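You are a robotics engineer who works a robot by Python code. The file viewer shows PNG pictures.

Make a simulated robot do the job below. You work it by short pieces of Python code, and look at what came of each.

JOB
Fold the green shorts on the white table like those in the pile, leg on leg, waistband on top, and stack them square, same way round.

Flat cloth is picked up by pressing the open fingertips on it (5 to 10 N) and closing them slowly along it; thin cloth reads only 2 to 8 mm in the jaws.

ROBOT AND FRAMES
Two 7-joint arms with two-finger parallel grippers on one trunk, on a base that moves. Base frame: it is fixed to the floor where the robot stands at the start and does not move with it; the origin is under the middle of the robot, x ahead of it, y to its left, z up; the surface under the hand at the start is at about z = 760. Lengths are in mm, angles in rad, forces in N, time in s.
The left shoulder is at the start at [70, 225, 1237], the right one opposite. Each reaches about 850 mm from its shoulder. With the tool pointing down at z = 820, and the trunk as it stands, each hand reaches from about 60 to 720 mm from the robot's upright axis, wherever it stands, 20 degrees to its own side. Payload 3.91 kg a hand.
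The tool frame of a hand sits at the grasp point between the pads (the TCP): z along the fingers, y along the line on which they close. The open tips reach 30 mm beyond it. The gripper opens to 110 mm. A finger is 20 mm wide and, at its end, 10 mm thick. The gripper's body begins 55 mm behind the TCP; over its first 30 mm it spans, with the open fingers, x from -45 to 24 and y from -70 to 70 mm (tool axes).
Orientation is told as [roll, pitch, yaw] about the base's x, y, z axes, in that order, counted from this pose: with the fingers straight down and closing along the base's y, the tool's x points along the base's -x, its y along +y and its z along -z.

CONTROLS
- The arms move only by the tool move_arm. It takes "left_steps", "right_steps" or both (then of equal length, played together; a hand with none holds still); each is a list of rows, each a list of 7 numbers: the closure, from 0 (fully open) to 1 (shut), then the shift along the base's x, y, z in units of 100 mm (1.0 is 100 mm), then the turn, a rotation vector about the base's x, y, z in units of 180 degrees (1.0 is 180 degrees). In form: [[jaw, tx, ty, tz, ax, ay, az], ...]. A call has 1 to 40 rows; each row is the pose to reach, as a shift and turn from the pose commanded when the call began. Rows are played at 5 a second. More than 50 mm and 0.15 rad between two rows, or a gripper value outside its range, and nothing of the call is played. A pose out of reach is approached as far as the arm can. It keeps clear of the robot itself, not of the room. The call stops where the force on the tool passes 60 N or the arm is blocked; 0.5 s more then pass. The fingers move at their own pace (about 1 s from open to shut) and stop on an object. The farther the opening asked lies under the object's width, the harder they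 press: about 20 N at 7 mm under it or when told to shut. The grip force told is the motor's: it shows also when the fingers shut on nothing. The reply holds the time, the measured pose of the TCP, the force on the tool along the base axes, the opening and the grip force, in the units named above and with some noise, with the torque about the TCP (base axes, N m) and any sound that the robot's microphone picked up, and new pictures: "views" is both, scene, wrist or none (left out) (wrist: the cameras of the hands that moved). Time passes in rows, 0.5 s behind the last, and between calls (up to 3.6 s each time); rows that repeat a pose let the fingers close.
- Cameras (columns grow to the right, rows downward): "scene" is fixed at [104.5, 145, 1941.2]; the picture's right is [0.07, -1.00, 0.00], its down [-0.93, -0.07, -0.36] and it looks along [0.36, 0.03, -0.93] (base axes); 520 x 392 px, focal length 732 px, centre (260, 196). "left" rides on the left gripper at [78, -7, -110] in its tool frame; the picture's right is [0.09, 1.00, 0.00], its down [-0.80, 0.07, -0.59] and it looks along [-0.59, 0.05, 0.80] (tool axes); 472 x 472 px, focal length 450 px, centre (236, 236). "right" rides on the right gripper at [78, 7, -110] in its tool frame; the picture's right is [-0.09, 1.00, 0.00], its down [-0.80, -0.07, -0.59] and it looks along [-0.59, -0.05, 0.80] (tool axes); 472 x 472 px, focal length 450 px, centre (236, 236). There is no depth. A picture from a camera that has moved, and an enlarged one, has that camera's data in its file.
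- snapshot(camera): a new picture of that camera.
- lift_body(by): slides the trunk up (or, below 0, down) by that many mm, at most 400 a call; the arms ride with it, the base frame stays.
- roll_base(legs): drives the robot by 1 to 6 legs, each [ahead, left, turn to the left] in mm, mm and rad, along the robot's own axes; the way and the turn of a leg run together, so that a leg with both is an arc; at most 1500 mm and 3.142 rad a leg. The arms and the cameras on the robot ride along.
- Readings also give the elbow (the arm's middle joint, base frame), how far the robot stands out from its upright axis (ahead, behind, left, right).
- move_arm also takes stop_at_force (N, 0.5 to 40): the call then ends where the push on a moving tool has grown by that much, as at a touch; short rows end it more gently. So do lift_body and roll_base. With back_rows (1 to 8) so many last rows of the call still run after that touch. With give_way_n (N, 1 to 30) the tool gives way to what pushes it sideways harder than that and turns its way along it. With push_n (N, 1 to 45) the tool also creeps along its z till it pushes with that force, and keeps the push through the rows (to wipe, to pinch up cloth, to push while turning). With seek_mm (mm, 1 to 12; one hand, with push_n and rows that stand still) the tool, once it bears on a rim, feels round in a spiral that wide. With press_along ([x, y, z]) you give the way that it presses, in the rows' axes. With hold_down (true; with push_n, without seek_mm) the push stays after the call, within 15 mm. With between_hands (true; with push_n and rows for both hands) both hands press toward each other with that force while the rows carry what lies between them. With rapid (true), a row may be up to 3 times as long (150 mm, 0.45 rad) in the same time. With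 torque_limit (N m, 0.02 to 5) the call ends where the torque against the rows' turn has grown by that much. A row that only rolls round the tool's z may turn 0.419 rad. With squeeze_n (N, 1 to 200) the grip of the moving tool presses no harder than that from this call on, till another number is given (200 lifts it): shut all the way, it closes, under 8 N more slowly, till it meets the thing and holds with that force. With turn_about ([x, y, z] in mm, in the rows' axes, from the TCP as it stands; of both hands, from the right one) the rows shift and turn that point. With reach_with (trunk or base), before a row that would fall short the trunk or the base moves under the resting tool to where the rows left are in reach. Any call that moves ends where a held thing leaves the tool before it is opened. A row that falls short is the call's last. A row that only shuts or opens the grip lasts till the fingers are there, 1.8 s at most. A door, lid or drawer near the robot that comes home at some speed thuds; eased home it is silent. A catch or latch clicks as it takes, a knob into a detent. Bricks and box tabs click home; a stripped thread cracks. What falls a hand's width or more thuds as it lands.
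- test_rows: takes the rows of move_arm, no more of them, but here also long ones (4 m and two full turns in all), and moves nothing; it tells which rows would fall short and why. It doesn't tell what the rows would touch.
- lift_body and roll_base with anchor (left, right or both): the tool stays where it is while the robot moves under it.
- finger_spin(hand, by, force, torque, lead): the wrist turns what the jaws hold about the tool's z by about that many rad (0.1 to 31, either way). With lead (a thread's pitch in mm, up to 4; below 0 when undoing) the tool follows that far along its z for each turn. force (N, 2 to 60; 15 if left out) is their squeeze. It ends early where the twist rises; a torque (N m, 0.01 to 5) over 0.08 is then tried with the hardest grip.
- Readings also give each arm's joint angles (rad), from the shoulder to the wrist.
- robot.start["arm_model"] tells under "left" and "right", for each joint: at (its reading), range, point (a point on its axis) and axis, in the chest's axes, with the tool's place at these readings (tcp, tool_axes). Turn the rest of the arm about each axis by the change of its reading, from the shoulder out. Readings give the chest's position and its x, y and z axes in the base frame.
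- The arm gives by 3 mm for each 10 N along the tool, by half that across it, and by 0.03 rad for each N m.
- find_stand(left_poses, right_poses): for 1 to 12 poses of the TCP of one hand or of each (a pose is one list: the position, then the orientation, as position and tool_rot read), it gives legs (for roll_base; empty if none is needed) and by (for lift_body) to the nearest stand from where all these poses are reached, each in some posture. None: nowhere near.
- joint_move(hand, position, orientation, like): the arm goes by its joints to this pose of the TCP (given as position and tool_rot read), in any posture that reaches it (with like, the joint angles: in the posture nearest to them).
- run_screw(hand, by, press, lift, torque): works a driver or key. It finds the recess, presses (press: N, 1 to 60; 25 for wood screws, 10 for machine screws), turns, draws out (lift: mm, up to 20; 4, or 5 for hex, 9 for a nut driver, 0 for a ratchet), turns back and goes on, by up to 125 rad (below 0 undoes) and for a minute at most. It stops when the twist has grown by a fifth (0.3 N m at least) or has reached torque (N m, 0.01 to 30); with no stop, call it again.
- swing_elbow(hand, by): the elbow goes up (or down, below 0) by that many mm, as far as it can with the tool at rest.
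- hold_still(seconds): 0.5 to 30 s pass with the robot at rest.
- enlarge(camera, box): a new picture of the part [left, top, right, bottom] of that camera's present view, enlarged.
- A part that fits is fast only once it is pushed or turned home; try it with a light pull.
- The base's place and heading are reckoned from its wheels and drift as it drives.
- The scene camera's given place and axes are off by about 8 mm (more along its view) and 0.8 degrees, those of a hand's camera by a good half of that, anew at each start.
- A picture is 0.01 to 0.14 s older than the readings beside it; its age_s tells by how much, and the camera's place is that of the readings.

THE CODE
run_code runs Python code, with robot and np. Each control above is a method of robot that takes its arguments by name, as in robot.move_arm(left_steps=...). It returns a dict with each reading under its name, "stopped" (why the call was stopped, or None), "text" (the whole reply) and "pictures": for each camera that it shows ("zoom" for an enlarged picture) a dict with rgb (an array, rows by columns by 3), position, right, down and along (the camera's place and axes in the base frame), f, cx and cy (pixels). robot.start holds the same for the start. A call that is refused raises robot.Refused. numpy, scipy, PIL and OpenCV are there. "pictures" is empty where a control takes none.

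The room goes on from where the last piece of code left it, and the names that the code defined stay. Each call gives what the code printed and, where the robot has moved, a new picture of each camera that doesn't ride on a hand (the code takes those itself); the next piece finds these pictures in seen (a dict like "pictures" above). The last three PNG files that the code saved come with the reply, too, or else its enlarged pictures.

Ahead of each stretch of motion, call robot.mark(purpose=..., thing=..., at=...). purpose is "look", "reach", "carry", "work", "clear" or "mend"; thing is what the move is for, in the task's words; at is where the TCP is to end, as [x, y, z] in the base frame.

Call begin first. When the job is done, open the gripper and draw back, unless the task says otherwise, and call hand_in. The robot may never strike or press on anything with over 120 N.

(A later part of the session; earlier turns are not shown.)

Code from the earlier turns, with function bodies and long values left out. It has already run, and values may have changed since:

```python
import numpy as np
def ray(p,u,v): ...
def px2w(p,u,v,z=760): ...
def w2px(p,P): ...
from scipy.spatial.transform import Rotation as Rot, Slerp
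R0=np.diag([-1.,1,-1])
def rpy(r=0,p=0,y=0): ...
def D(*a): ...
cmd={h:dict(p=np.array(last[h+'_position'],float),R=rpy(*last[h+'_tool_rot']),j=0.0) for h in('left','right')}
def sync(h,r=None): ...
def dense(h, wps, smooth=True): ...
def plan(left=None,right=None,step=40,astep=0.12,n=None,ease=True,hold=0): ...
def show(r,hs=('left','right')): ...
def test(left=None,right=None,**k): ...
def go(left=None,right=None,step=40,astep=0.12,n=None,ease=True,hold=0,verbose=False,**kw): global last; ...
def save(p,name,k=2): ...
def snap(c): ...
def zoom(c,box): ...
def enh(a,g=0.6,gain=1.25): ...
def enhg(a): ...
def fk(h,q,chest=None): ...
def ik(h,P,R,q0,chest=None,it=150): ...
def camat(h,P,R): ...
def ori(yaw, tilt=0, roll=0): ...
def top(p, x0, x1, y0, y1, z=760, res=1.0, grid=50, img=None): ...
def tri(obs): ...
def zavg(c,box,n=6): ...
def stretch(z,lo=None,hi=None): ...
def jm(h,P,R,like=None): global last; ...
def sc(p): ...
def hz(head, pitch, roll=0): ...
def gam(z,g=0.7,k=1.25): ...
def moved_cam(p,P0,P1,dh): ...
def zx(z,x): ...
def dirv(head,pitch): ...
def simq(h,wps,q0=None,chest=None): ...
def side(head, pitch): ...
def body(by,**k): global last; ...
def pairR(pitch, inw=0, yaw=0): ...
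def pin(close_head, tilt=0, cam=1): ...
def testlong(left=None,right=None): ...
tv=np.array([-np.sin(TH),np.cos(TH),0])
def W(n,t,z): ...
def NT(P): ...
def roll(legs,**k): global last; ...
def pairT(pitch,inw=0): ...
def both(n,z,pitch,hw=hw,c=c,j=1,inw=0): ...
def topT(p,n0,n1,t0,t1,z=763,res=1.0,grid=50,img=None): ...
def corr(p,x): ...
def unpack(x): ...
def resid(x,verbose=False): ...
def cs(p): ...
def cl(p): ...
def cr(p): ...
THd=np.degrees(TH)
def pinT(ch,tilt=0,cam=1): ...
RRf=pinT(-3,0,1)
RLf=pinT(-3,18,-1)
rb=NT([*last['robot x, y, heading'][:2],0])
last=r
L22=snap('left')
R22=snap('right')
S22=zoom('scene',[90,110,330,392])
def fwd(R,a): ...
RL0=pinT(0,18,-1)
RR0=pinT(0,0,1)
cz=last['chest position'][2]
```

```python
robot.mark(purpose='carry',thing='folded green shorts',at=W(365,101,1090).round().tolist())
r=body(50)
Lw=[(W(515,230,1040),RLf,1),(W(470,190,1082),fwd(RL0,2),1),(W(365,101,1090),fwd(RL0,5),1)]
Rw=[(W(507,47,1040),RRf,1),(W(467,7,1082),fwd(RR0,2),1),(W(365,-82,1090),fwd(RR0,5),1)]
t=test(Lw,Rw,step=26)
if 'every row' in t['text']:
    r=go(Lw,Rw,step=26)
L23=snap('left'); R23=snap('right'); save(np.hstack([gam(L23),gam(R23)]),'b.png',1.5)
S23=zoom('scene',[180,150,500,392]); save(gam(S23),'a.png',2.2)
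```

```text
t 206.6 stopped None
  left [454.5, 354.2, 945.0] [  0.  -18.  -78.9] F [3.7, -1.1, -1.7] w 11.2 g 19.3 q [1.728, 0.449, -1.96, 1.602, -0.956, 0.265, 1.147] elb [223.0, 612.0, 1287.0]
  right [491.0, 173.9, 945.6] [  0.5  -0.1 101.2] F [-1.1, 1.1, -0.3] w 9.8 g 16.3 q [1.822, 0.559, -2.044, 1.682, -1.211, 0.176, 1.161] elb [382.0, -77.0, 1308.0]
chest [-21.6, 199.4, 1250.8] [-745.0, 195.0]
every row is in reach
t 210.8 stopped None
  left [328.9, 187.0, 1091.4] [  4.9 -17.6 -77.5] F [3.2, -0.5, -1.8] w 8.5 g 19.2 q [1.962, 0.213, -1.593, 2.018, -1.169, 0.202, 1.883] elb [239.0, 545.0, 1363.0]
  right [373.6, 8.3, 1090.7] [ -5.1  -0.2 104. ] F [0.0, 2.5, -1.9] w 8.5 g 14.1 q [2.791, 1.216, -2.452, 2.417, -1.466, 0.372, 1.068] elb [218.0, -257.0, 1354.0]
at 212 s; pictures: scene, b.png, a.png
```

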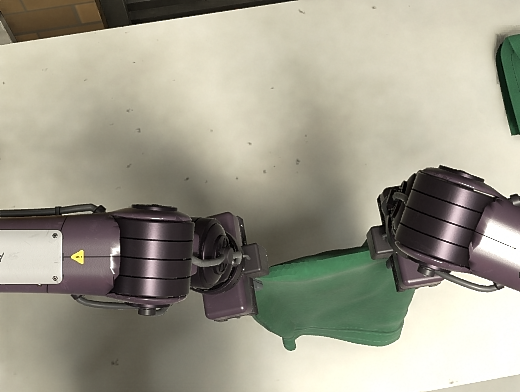

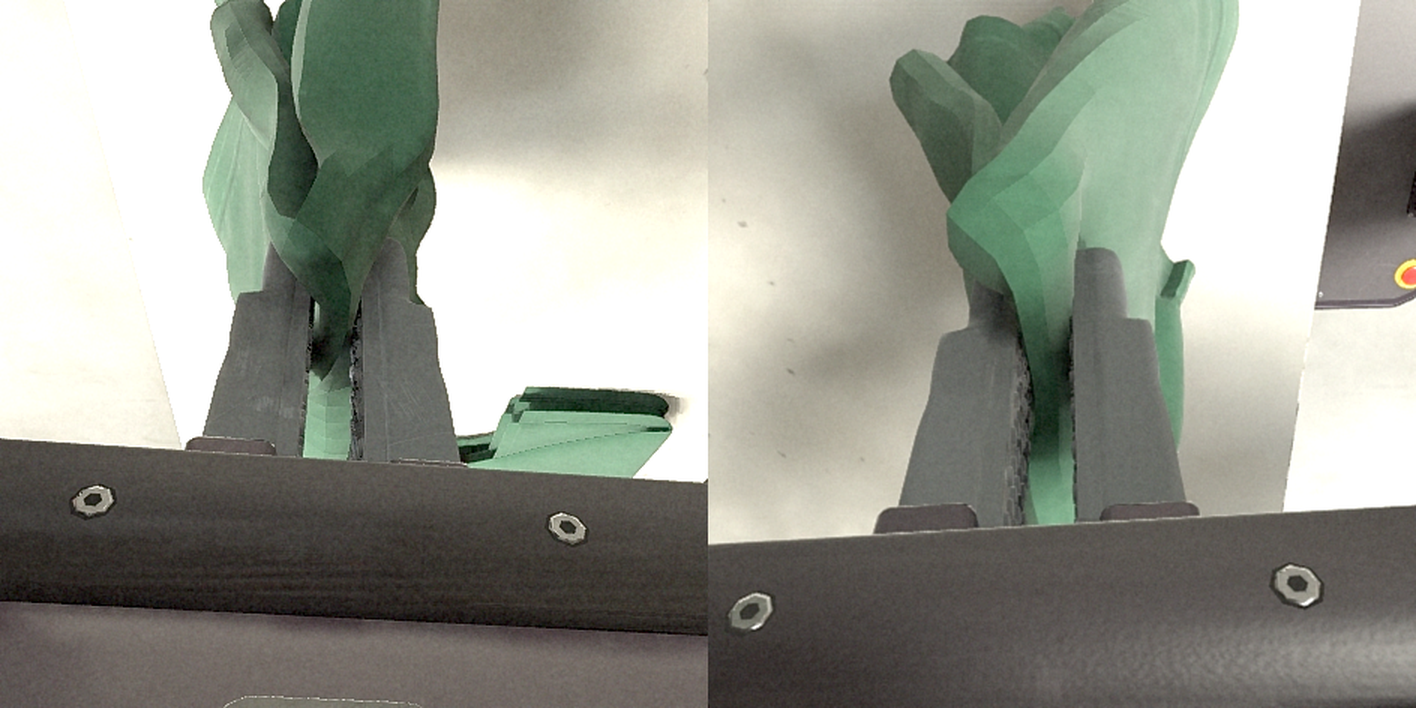

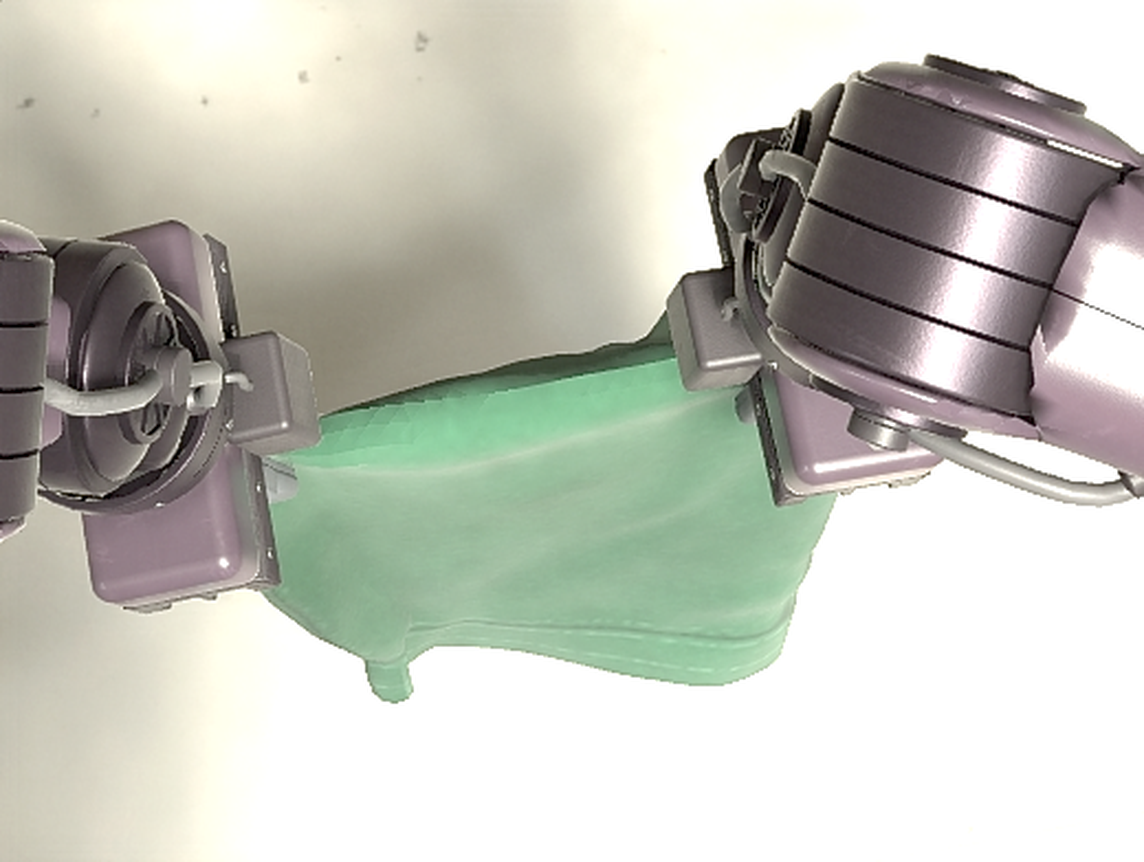

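```python
L23=snap('left'); R23=snap('right')
save(gam(zoom('left',[100,0,340,240]),0.6,1.3),'a.png',2.2); save(gam(zoom('right',[100,0,380,280]),0.6,1.3),'b.png',2.2); save(gam(zoom('scene',[215,215,445,375])),'c.png',2.2)
```

```text
at 214 s; pictures: a.png, b.png, c.png
```

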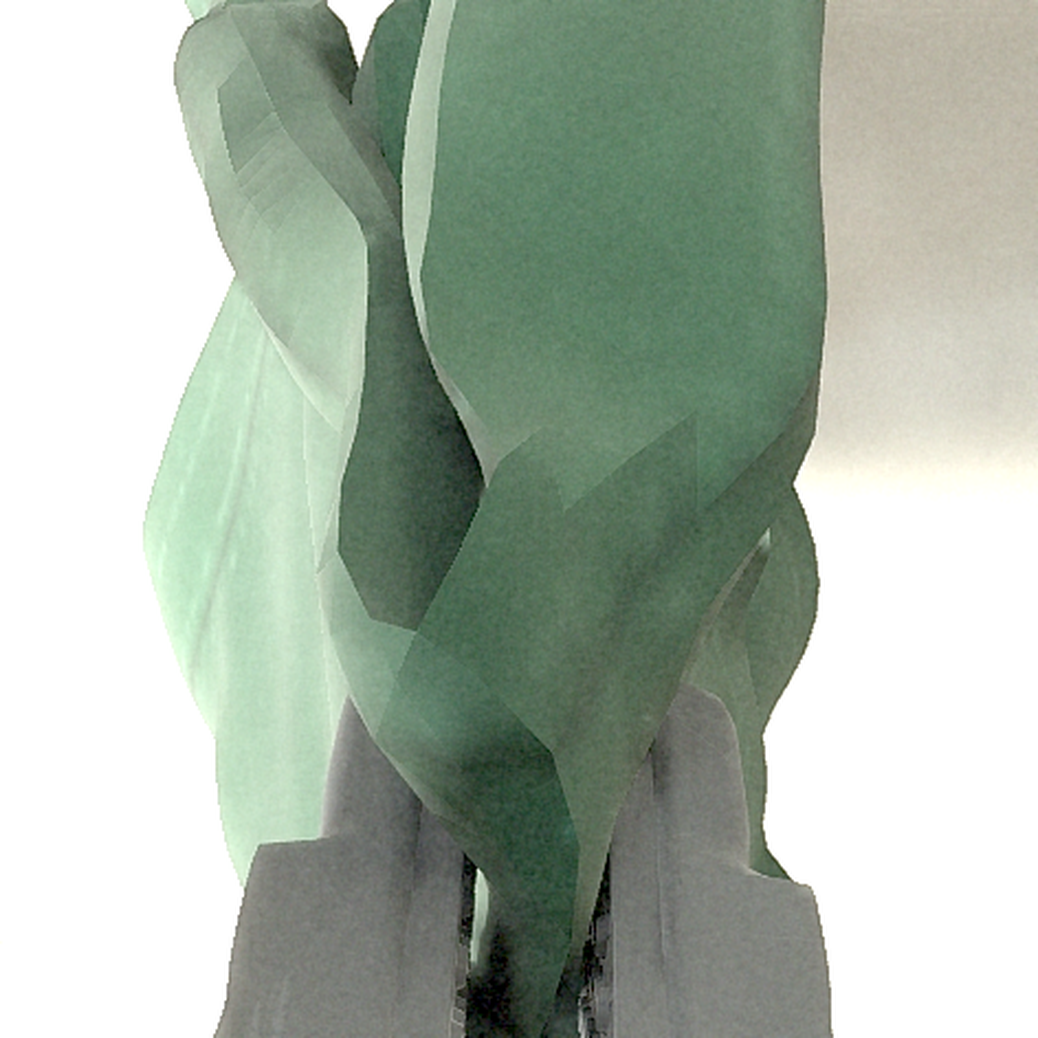

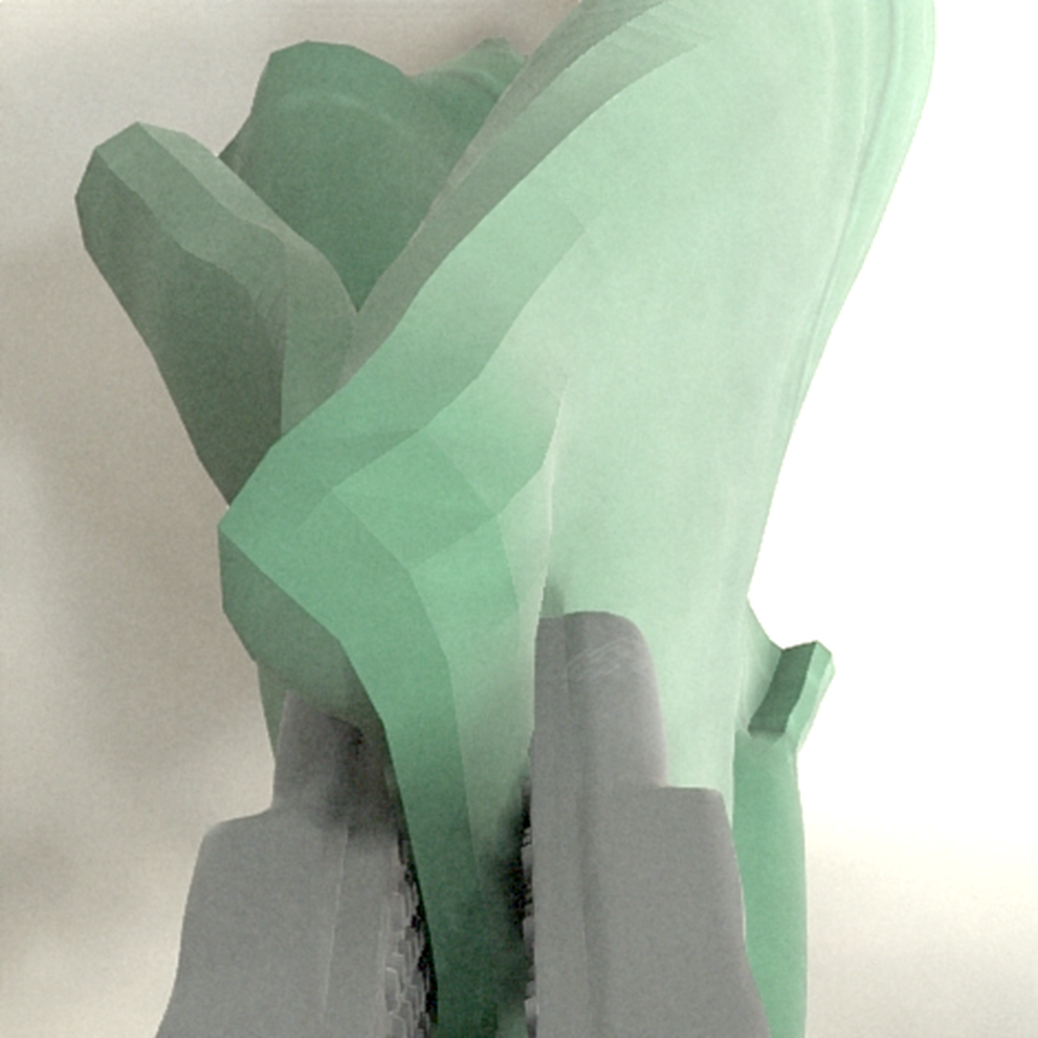

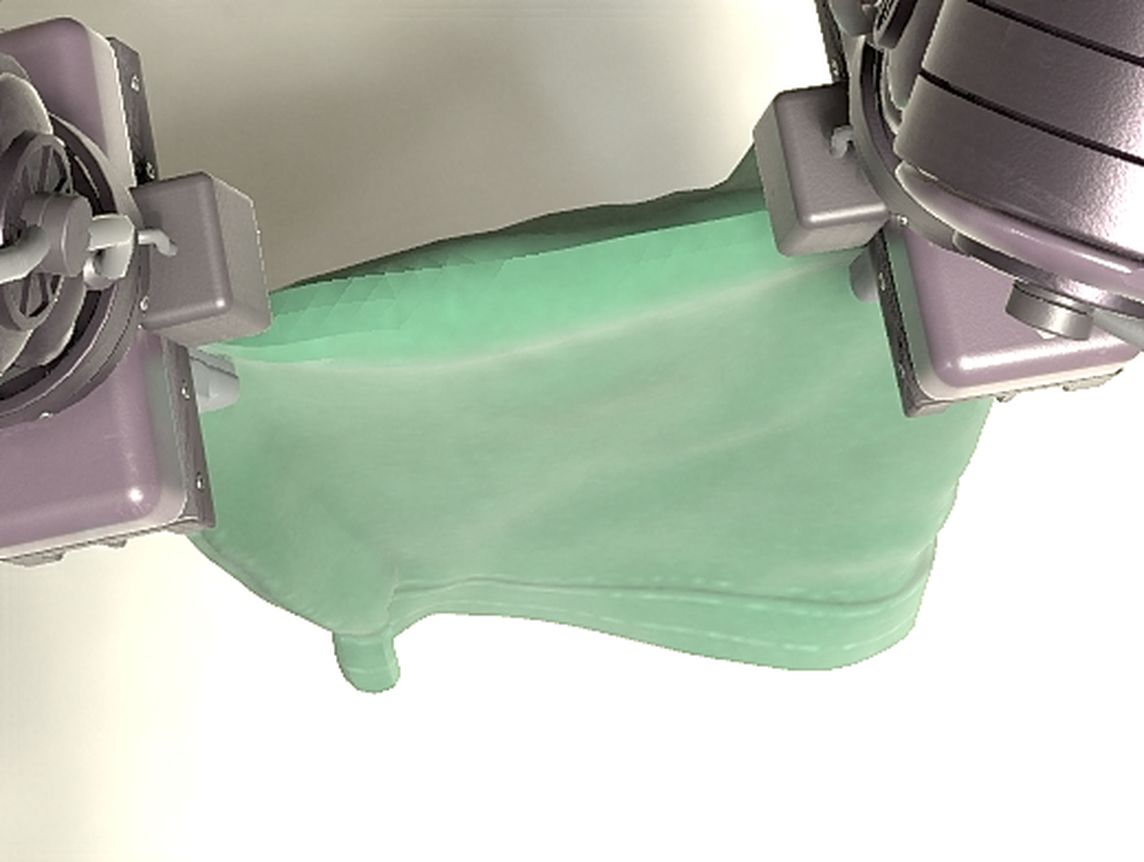

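```python
Lw=[(W(385,180,1050),fwd(RL0,4),1),(W(440,250,985),RL0,1),(W(540,290,890),RL0,1),(W(625,300,822),RL0,1)]
Rw=[(W(385,-3,1050),fwd(RR0,4),1),(W(440,67,985),RR0,1),(W(540,107,890),RR0,1),(W(625,117,822),RR0,1)]
t=test(Lw,Rw,step=30)
if 'every row' in t['text']:
    robot.mark(purpose='mend',thing='green shorts (inner leg slipped; lay them down again)',at=W(625,300,822).round().tolist())
    r=go(Lw,Rw,step=30)
L24=snap('left'); R24=snap('right'); save(np.hstack([gam(L24),gam(R24)]),'b.png',1.5)
S24=zoom('scene',[60,130,400,392]); save(topT(cs(S24),220,760,-100,420,z=768,res=0.55,img=gam(S24)),'a.png',1)
```

```text
every row is in reach
t 218.3 stopped None
  left [532.2, 443.7, 823.7] [ -0.2 -17.8 -75.9] F [0.0, 0.3, -1.2] w 8.5 g 19.1 q [1.48, 0.278, -2.108, 0.963, -0.808, 0.449, 0.846] elb [249.0, 570.0, 1213.0]
  right [577.1, 265.1, 822.8] [ -0.2   0.1 104. ] F [-0.1, 1.2, 0.7] w 8.5 g 14.1 q [1.491, 0.037, -2.182, 0.806, -1.042, 0.339, 0.897] elb [384.0, 77.0, 1214.0]
at 218 s; pictures: scene, b.png, a.png
```

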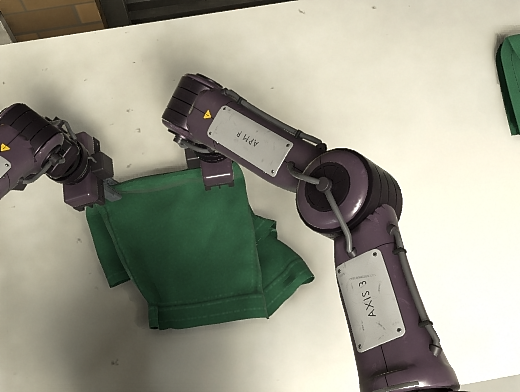

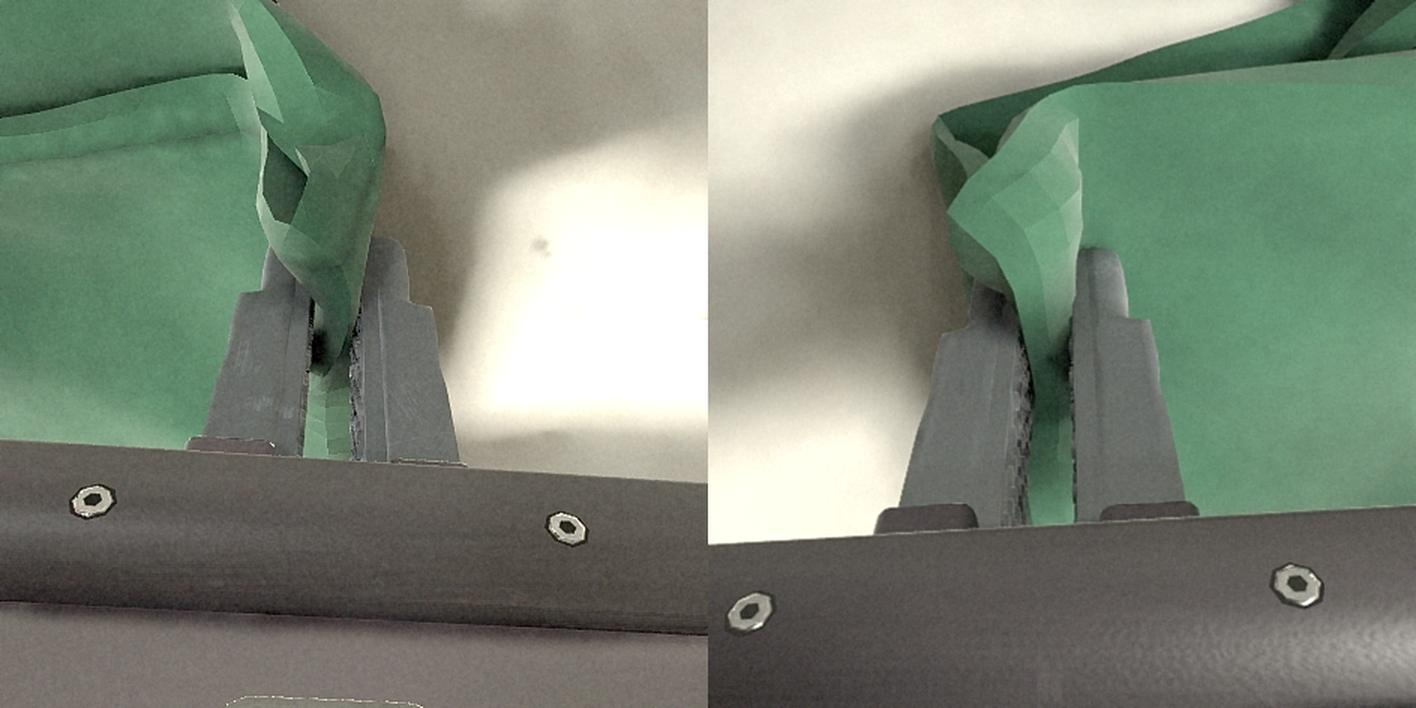

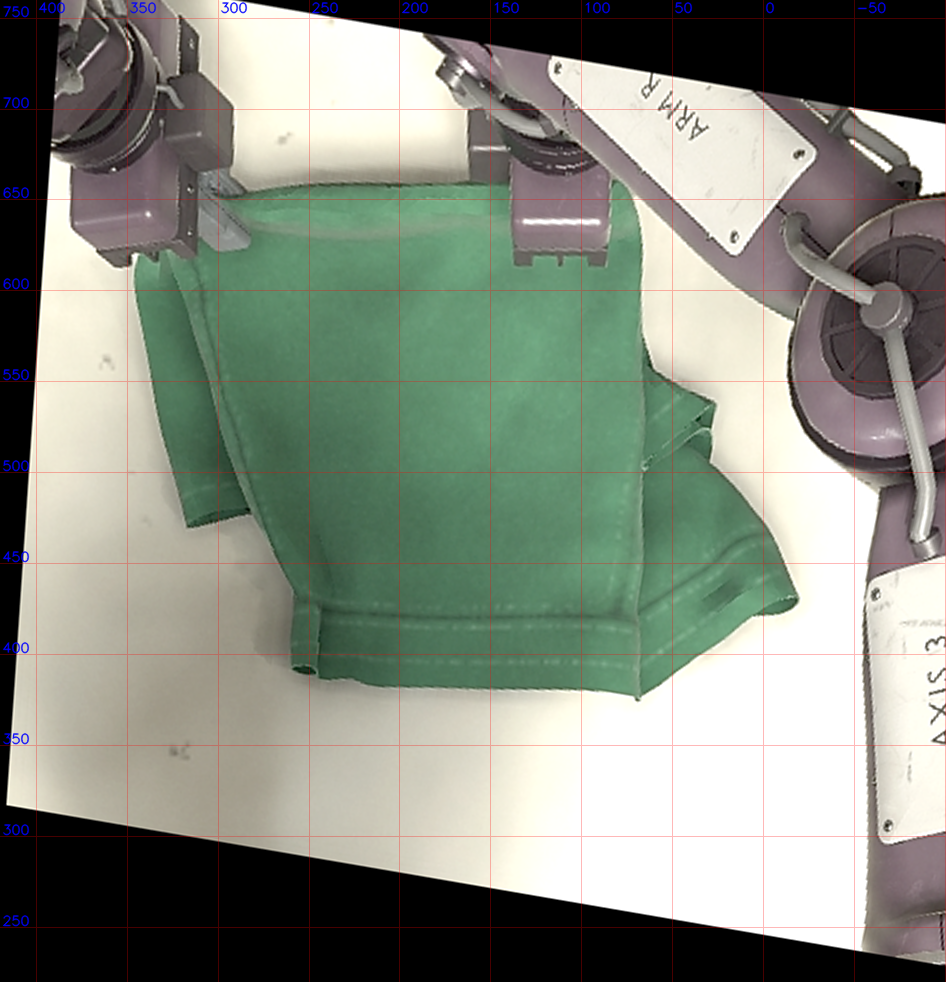

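```python
save(stretch(zoom('scene',[235,205,325,325])),'a.png',2.6); save(stretch(zoom('scene',[125,270,215,340])),'b.png',2)
```

```text
at 218 s; pictures: a.png, b.png
```

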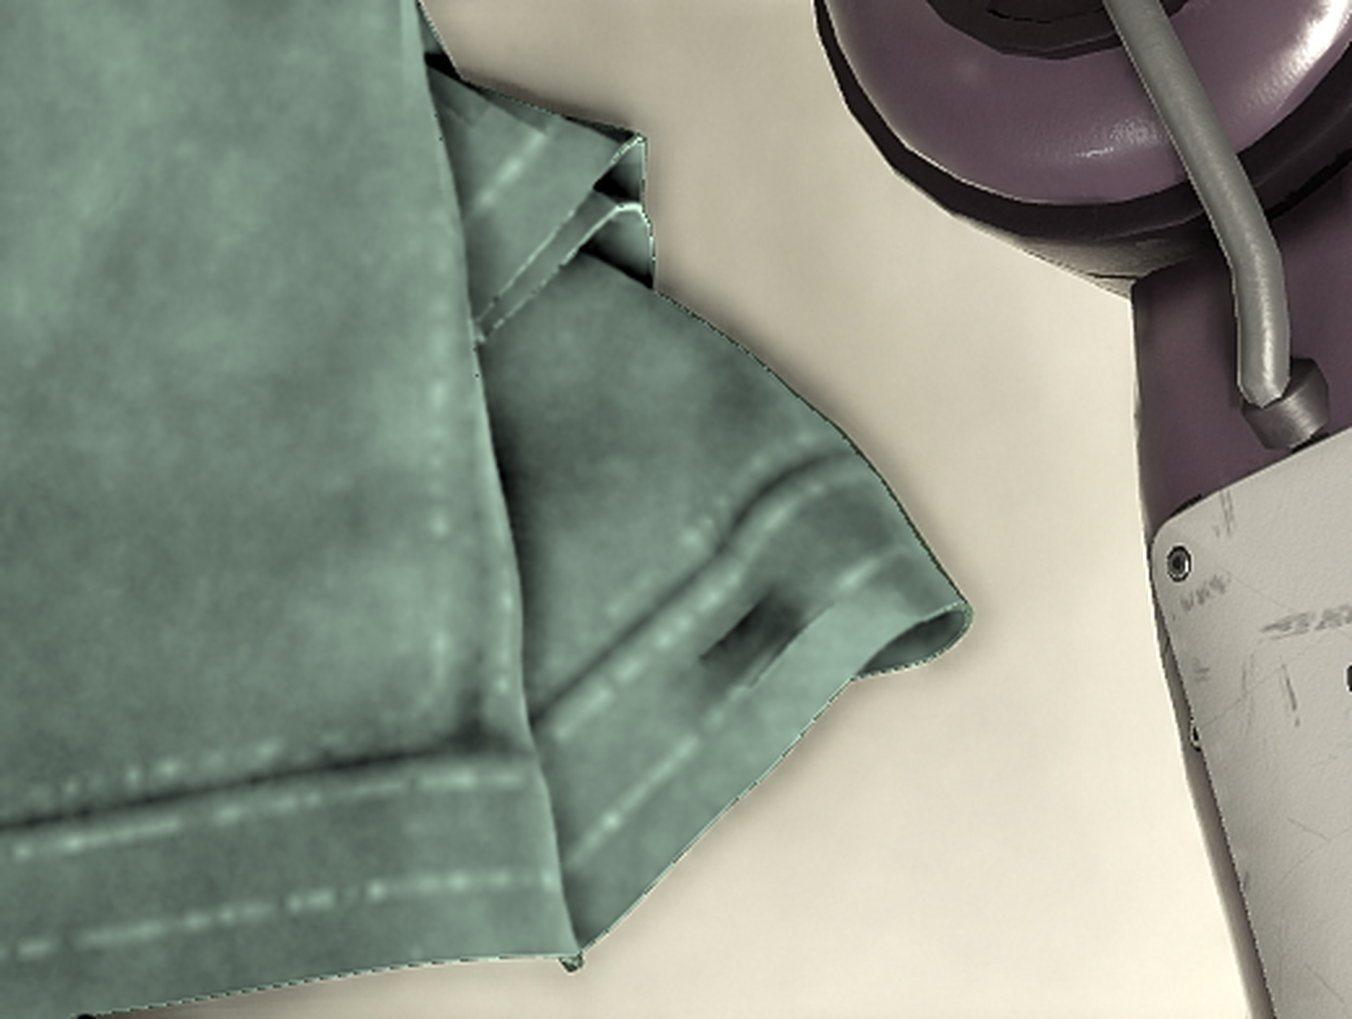

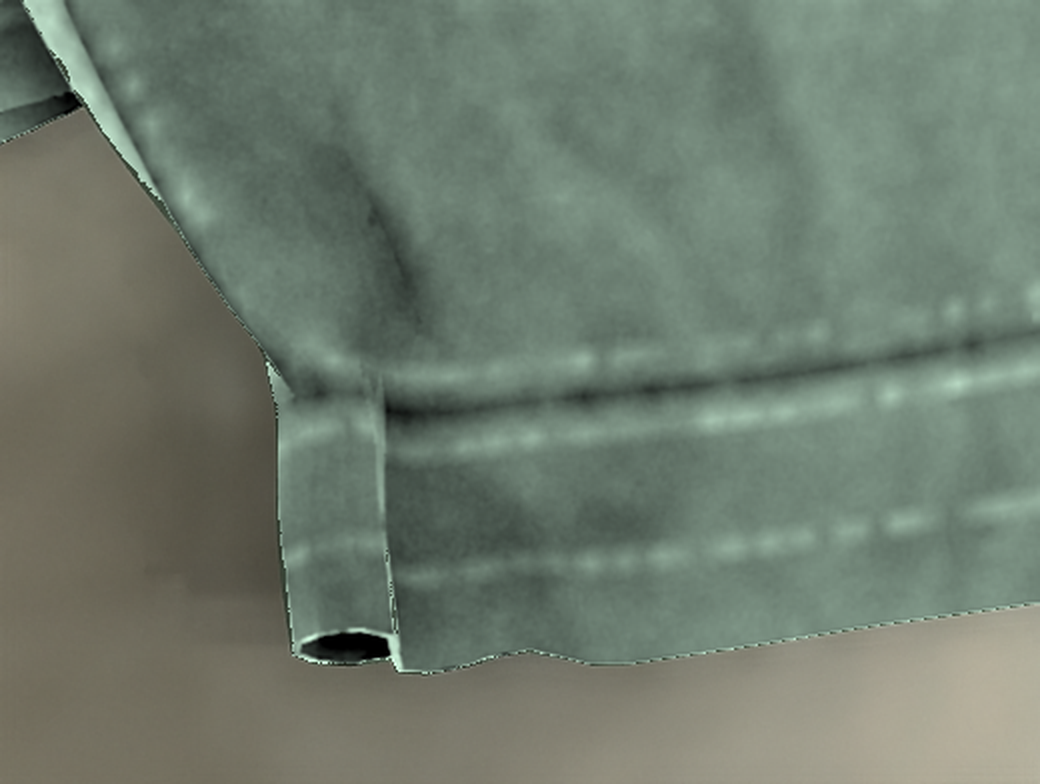

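```python
RLw=pinT(90,25); RRw=pinT(122,25)
jo=1-52/110
def tipTCP(P,R): return np.array(P)-30*(R.as_matrix()@R0)[:,2]
GL=tipTCP(W(406,252,768),RLw); GR=tipTCP(W(438,6,768),RRw)
Lw=[(W(625,303,880),RL0,0.5),(W(520,290,900),pinT(45,10,-1) if False else Slerp([0,1],Rot.concatenate([RL0,RLw]))(0.5),jo),(GL+[0,0,65],RLw,jo)]
Rw=[(W(625,117,885),RR0,0.5),(W(530,50,905),Slerp([0,1],Rot.concatenate([RR0,RRw]))(0.5),jo),(GR+[0,0,65],RRw,jo)]
t=test(Lw,Rw); simq('left',Lw); simq('right',Rw)
if 'every row' in t['text']:
    robot.mark(purpose='mend',thing='waistband corners of the green shorts',at=GL.round().tolist())
    r=go([(None,None,0.5)],[(None,None,0.5)],n=1)
    r=go(Lw,Rw,step=40)
L25=snap('left'); R25=snap('right'); save(np.hstack([gam(L25),gam(R25)]),'b.png',1.5)
save(np.hstack([topT(cl(L25),330,490,170,330,z=770,res=0.3,grid=20,img=gam(L25)),topT(cr(R25),370,530,-70,90,z=770,res=0.3,grid=20,img=gam(R25))]),'a.png',1)
```

```text
every row is in reach
    left [532. 446. 880.] [ 1.48  0.36 -1.85  1.01 -1.06  0.34  0.71] 0.0 0.0 [ 242.  589. 1219.]
    left [434. 408. 900.] [ 1.59  0.51 -1.88  1.68 -1.14 -0.13  0.37] 0.0 0.0 [ 218.  626. 1248.]
    left [320. 340. 860.] [ 1.5   0.31 -2.05  2.07 -1.23 -0.72  0.17] 0.0 0.0 [ 249.  578. 1220.]
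    right [578. 266. 885.] [ 1.55  0.1  -1.98  0.86 -1.23  0.25  0.81] 0.0 0.0 [ 393.   61. 1234.]
    right [502. 178. 905.] [ 1.61  0.66 -1.9   1.78 -1.14 -0.26  0.04] 0.0 0.0 [ 382. -106. 1251.]
    right [415. 103. 860.] [ 1.2   1.23 -1.75  2.17 -0.7  -0.49 -1.46] 0.0 0.0 [ 273. -244. 1202.]
t 219.5 stopped None
  left [532.7, 443.9, 823.0] [ -0.4 -17.9 -75.8] F [0.4, 0.1, -0.6] w 55.2 g 0.2 q [1.478, 0.274, -2.108, 0.953, -0.81, 0.456, 0.843] elb [250.0, 569.0, 1212.0]
  right [577.6, 264.8, 823.0] [ -0.1   0.1 104. ] F [0.3, 0.9, 0.3] w 55.2 g 0.1 q [1.491, 0.035, -2.182, 0.801, -1.045, 0.342, 0.895] elb [384.0, 78.0, 1214.0]
t 225.1 stopped None
  left [320.6, 340.9, 861.6] [  -0.2   24.9 -165.9] F [4.5, -0.5, -1.5] w 52.3 g 0.1 q [1.742, 0.134, -2.274, 2.096, -1.025, -0.586, 0.316] elb [265.0, 532.0, 1289.0]
  right [414.9, 103.4, 861.2] [  -0.5   25.1 -134.3] F [0.0, 1.9, -0.2] w 52.3 g 0.0 q [1.553, 1.182, -2.161, 2.176, -0.597, -0.45, -1.391] elb [288.0, -233.0, 1237.0]
at 225 s; pictures: scene, b.png, a.png
```

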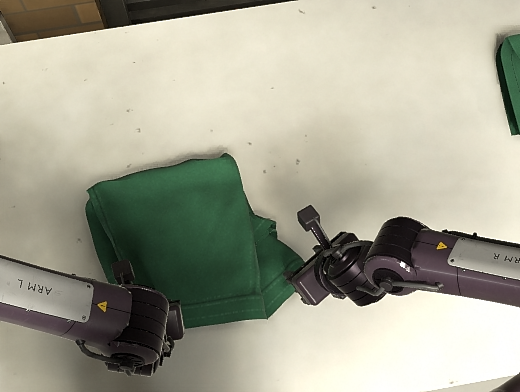

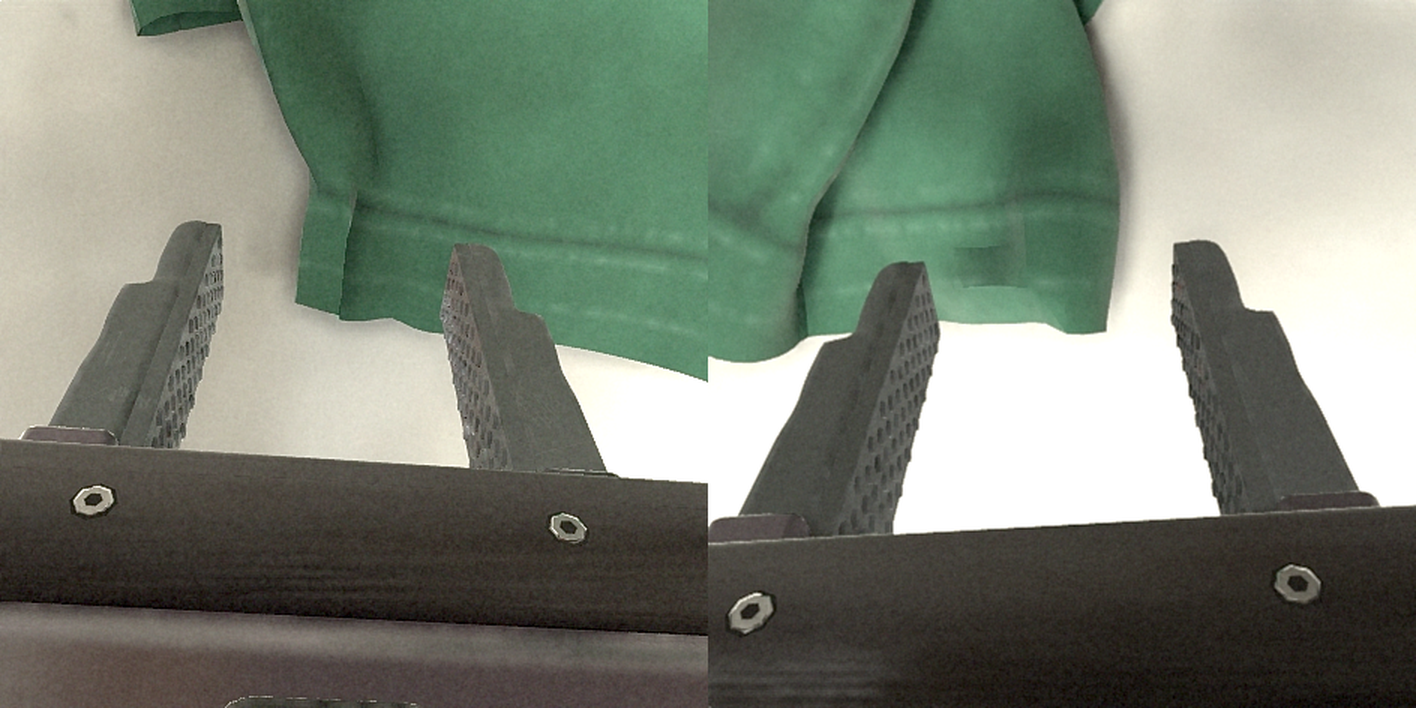

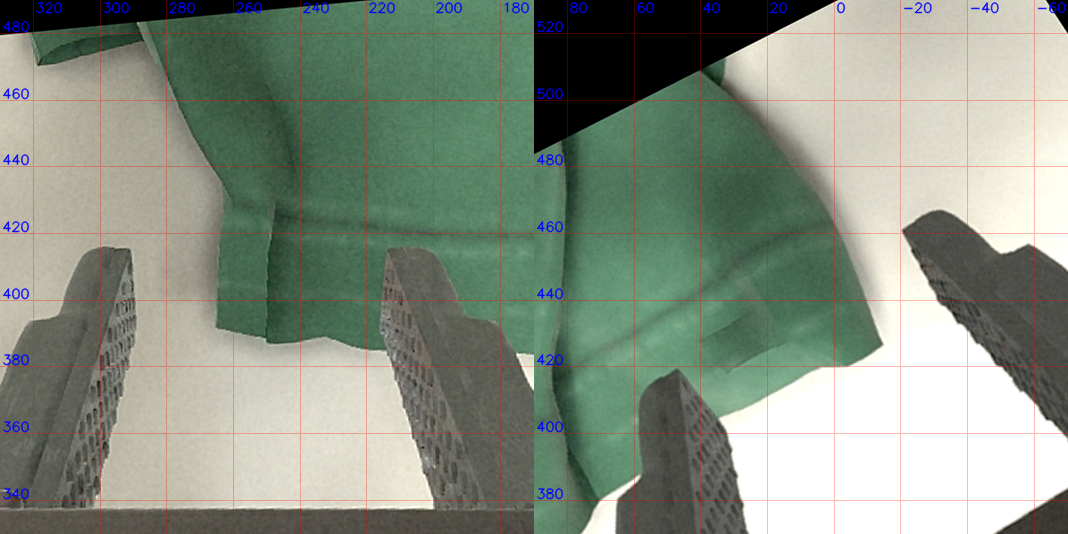

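```python
GL=tipTCP(W(409,256,771),RLw); GR=tipTCP(W(442,3,771),RRw)
robot.mark(purpose='mend',thing='waistband corners of the green shorts',at=GL.round().tolist())
r=go([(GL,RLw,jo)],[(GR,RRw,jo)],step=22)
r=go([(None,None,jo)],[(None,None,jo)],n=5,ease=False,push_n=6,press_along=[0,0,-1])
dR=dirv(122+THd,0)
r=go([(cmd['left']['p']-tv*22,None,1.0)],[(cmd['right']['p']+dR*22,None,1.0)],n=7,ease=False,hold=3,push_n=6,press_along=[0,0,-1])
print(NT(r['left_position']),NT(r['right_position']))
L26=snap('left'); R26=snap('right'); save(np.hstack([gam(L26),gam(R26)]),'b.png',1.5)
```

```text
t 226.5 stopped None
  left [322.2, 345.9, 799.8] [  -0.3   24.9 -165.9] F [2.5, -0.4, 0.6] w 52.3 g 0.0 q [1.482, 0.23, -2.248, 1.939, -0.974, -0.754, 0.08] elb [255.0, 558.0, 1212.0]
  right [419.6, 100.9, 799.2] [  -0.5   25.1 -134.3] F [-1.1, 0.6, 0.3] w 52.3 g 0.0 q [1.358, 1.101, -2.147, 2.018, -0.41, -0.461, -1.517] elb [301.0, -218.0, 1208.0]
resync left err 3.9
resync right err 5.0
t 227.9 stopped None
  left [322.0, 345.1, 794.3] [  -0.1   25.  -165.8] F [0.3, -1.2, 5.6] w 52.1 g 0.1 q [1.471, 0.227, -2.257, 1.925, -0.951, -0.759, 0.066] elb [254.0, 557.0, 1209.0]
  right [418.4, 100.9, 793.3] [  -0.6   25.2 -134.4] F [0.1, 1.0, 5.0] w 52.3 g 0.0 q [1.34, 1.094, -2.15, 2.004, -0.386, -0.457, -1.527] elb [302.0, -216.0, 1205.0]
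resync left err 1.4
resync right err 1.1
t 230.0 stopped None
  left [327.0, 325.1, 794.1] [  -0.3   25.3 -166. ] F [1.3, 3.5, 7.0] w 6.2 g 3.6 q [1.443, 0.166, -2.217, 1.876, -1.011, -0.752, 0.105] elb [261.0, 540.0, 1200.0]
  right [403.5, 116.7, 793.5] [  -0.1   25.2 -134.3] F [-0.3, -2.2, 6.3] w 8.8 g 19.5 q [1.319, 1.056, -2.142, 2.033, -0.389, -0.527, -1.492] elb [309.0, -208.0, 1199.0]
[396.35 235.64 794.1 ] [419.77  14.89 793.5 ]
at 230 s; pictures: scene, b.png
```

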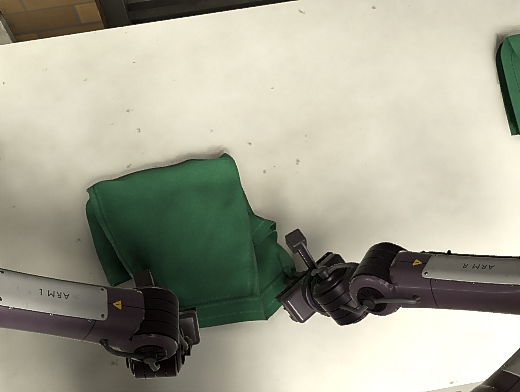

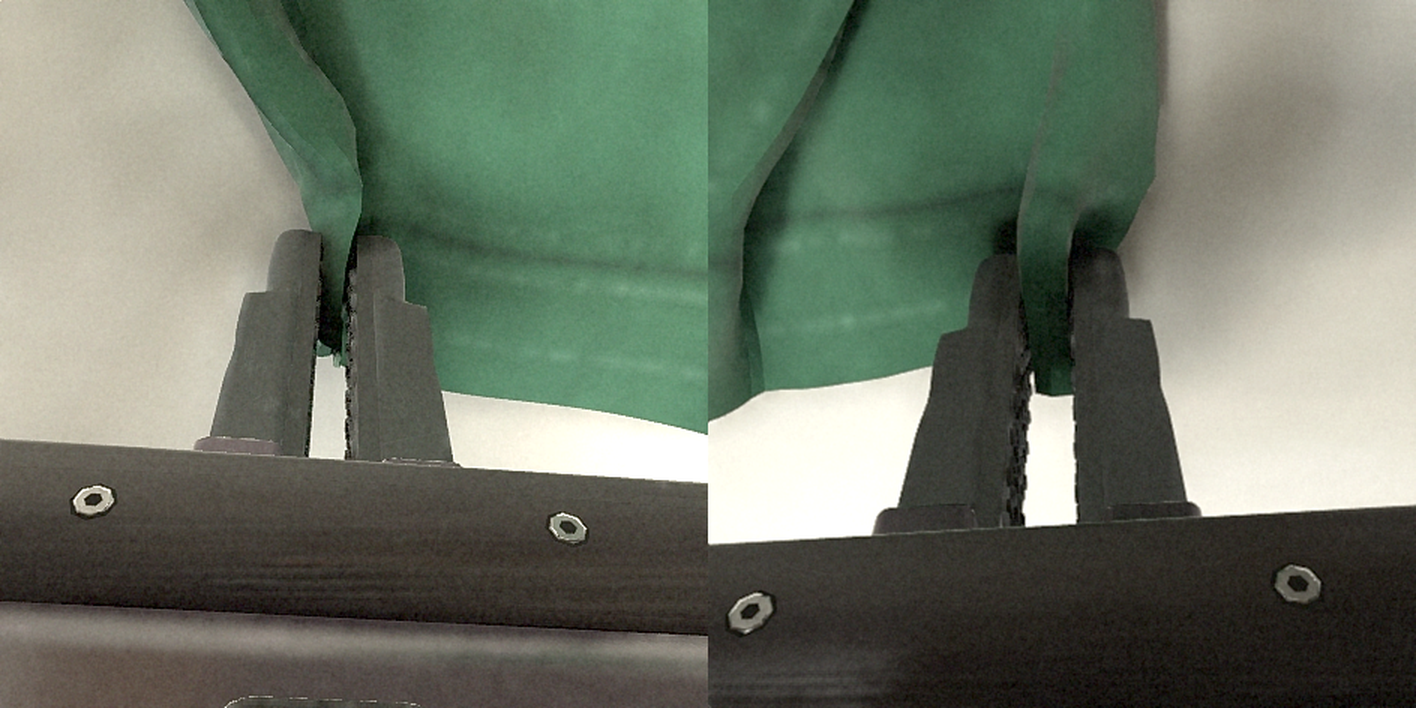

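```python
r=robot.move_arm(left_steps=[[1.0,0,0,0,0,0,0]],squeeze_n=25); last=r; show(r)
```

```text
t 230.3 stopped None
  left [327.0, 325.1, 794.1] [  -0.3   25.3 -166. ] F [1.4, 3.5, 7.1] w 6.2 g 3.1 q [1.443, 0.166, -2.217, 1.876, -1.011, -0.752, 0.105] elb [261.0, 540.0, 1200.0]
  right [403.5, 116.7, 793.5] [  -0.1   25.2 -134.3] F [-0.3, -2.2, 6.3] w 8.8 g 19.1 q [1.319, 1.056, -2.142, 2.033, -0.389, -0.527, -1.492] elb [309.0, -208.0, 1200.0]
at 230 s; pictures: scene
```

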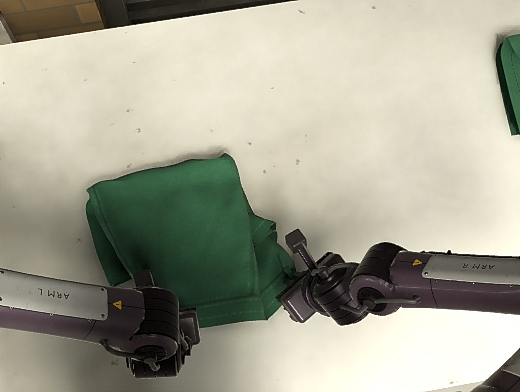

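```python
r=robot.move_arm(left_steps=[[0.87,0,0,0,0,0,0],[1.0,0,0,0,0,0,0],[1.0,0,0,0,0,0,0]],squeeze_n=200); last=r; show(r)
save(gam(snap('left')),'b.png',1.5)
```

```text
t 233.0 stopped None
  left [326.9, 325.5, 795.1] [  -0.5   25.2 -166.1] F [1.5, 0.6, -0.1] w 4.7 g 11.7 q [1.443, 0.168, -2.215, 1.88, -1.018, -0.75, 0.108] elb [260.0, 540.0, 1201.0]
  right [403.6, 116.6, 793.5] [  -0.1   25.2 -134.3] F [-0.6, -2.1, 6.5] w 8.8 g 19.5 q [1.319, 1.056, -2.142, 2.035, -0.389, -0.527, -1.492] elb [309.0, -208.0, 1200.0]
at 233 s; pictures: scene, b.png
```

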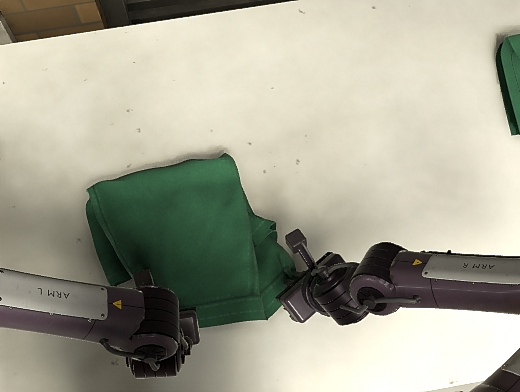

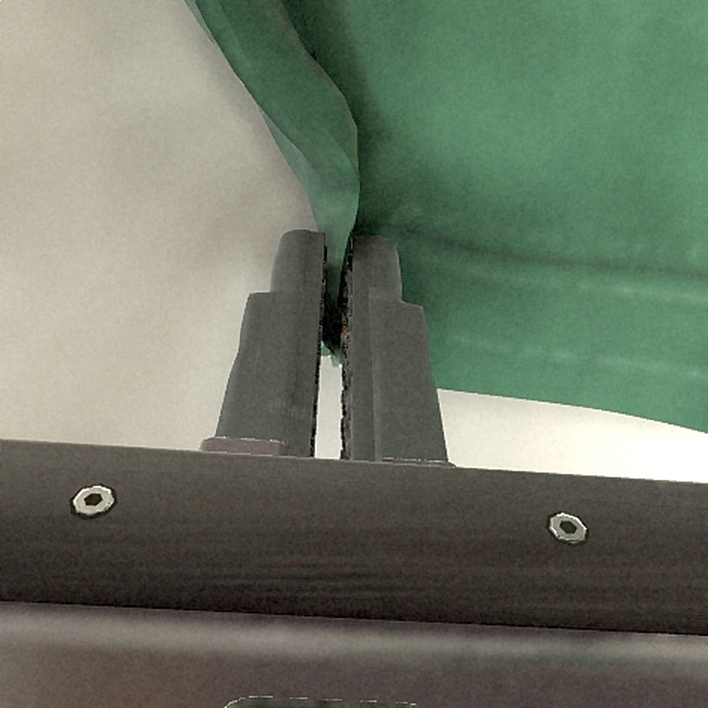

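```python
RH=pinT(90,25)
Lw=[(W(405,250,900),RH,1),(W(450,265,1050),RH,1),(W(500,270,1190),pinT(90,30),1)]
Rw=[(W(420,-5,900),pinT(108,25),1),(W(452,-35,1050),RH,1),(W(500,-42,1190),pinT(90,30),1)]
t=test(Lw,Rw,step=36)
if 'every row' in t['text']:
    robot.mark(purpose='mend',thing='green shorts (lift and spread by the waistband again)',at=W(500,270,1320).round().tolist())
    r=go(Lw,Rw,step=36)
    r=body(130)
L27=snap('left'); R27=snap('right'); save(np.hstack([gam(L27),gam(R27)]),'b.png',1.5); save(gam(snap('scene')),'a.png',2)
```

```text
every row is in reach
resync left err 6.1
t 236.3 stopped None
  left [420.5, 377.7, 1189.7] [   1.5   29.7 -165.6] F [7.8, -12.9, -1.1] w 5.2 g 13.1 q [2.475, 0.45, -1.944, 2.032, -1.211, 0.218, -0.01] elb [128.0, 588.0, 1464.0]
  right [494.3, 83.7, 1189.9] [  -1.4   29.6 -166.1] F [-3.3, 12.2, -1.5] w 8.8 g 19.1 q [2.553, 1.035, -2.061, 2.162, -1.354, 0.152, -0.476] elb [256.0, -218.0, 1385.0]
t 238.7 stopped None
  left [420.3, 378.2, 1318.8] [   1.4   29.7 -165.6] F [5.2, -13.0, -1.6] w 5.2 g 12.7 q [2.473, 0.452, -1.944, 2.037, -1.213, 0.216, -0.01] elb [127.0, 589.0, 1594.0]
  right [494.4, 84.2, 1319.1] [  -1.4   29.6 -166.1] F [-3.8, 11.0, -0.6] w 8.8 g 20.5 q [2.555, 1.033, -2.065, 2.164, -1.351, 0.152, -0.473] elb [256.0, -218.0, 1516.0]
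chest [-22.3, 198.3, 1379.8] [-875.0, 65.0]
at 240 s; pictures: scene, b.png, a.png
```

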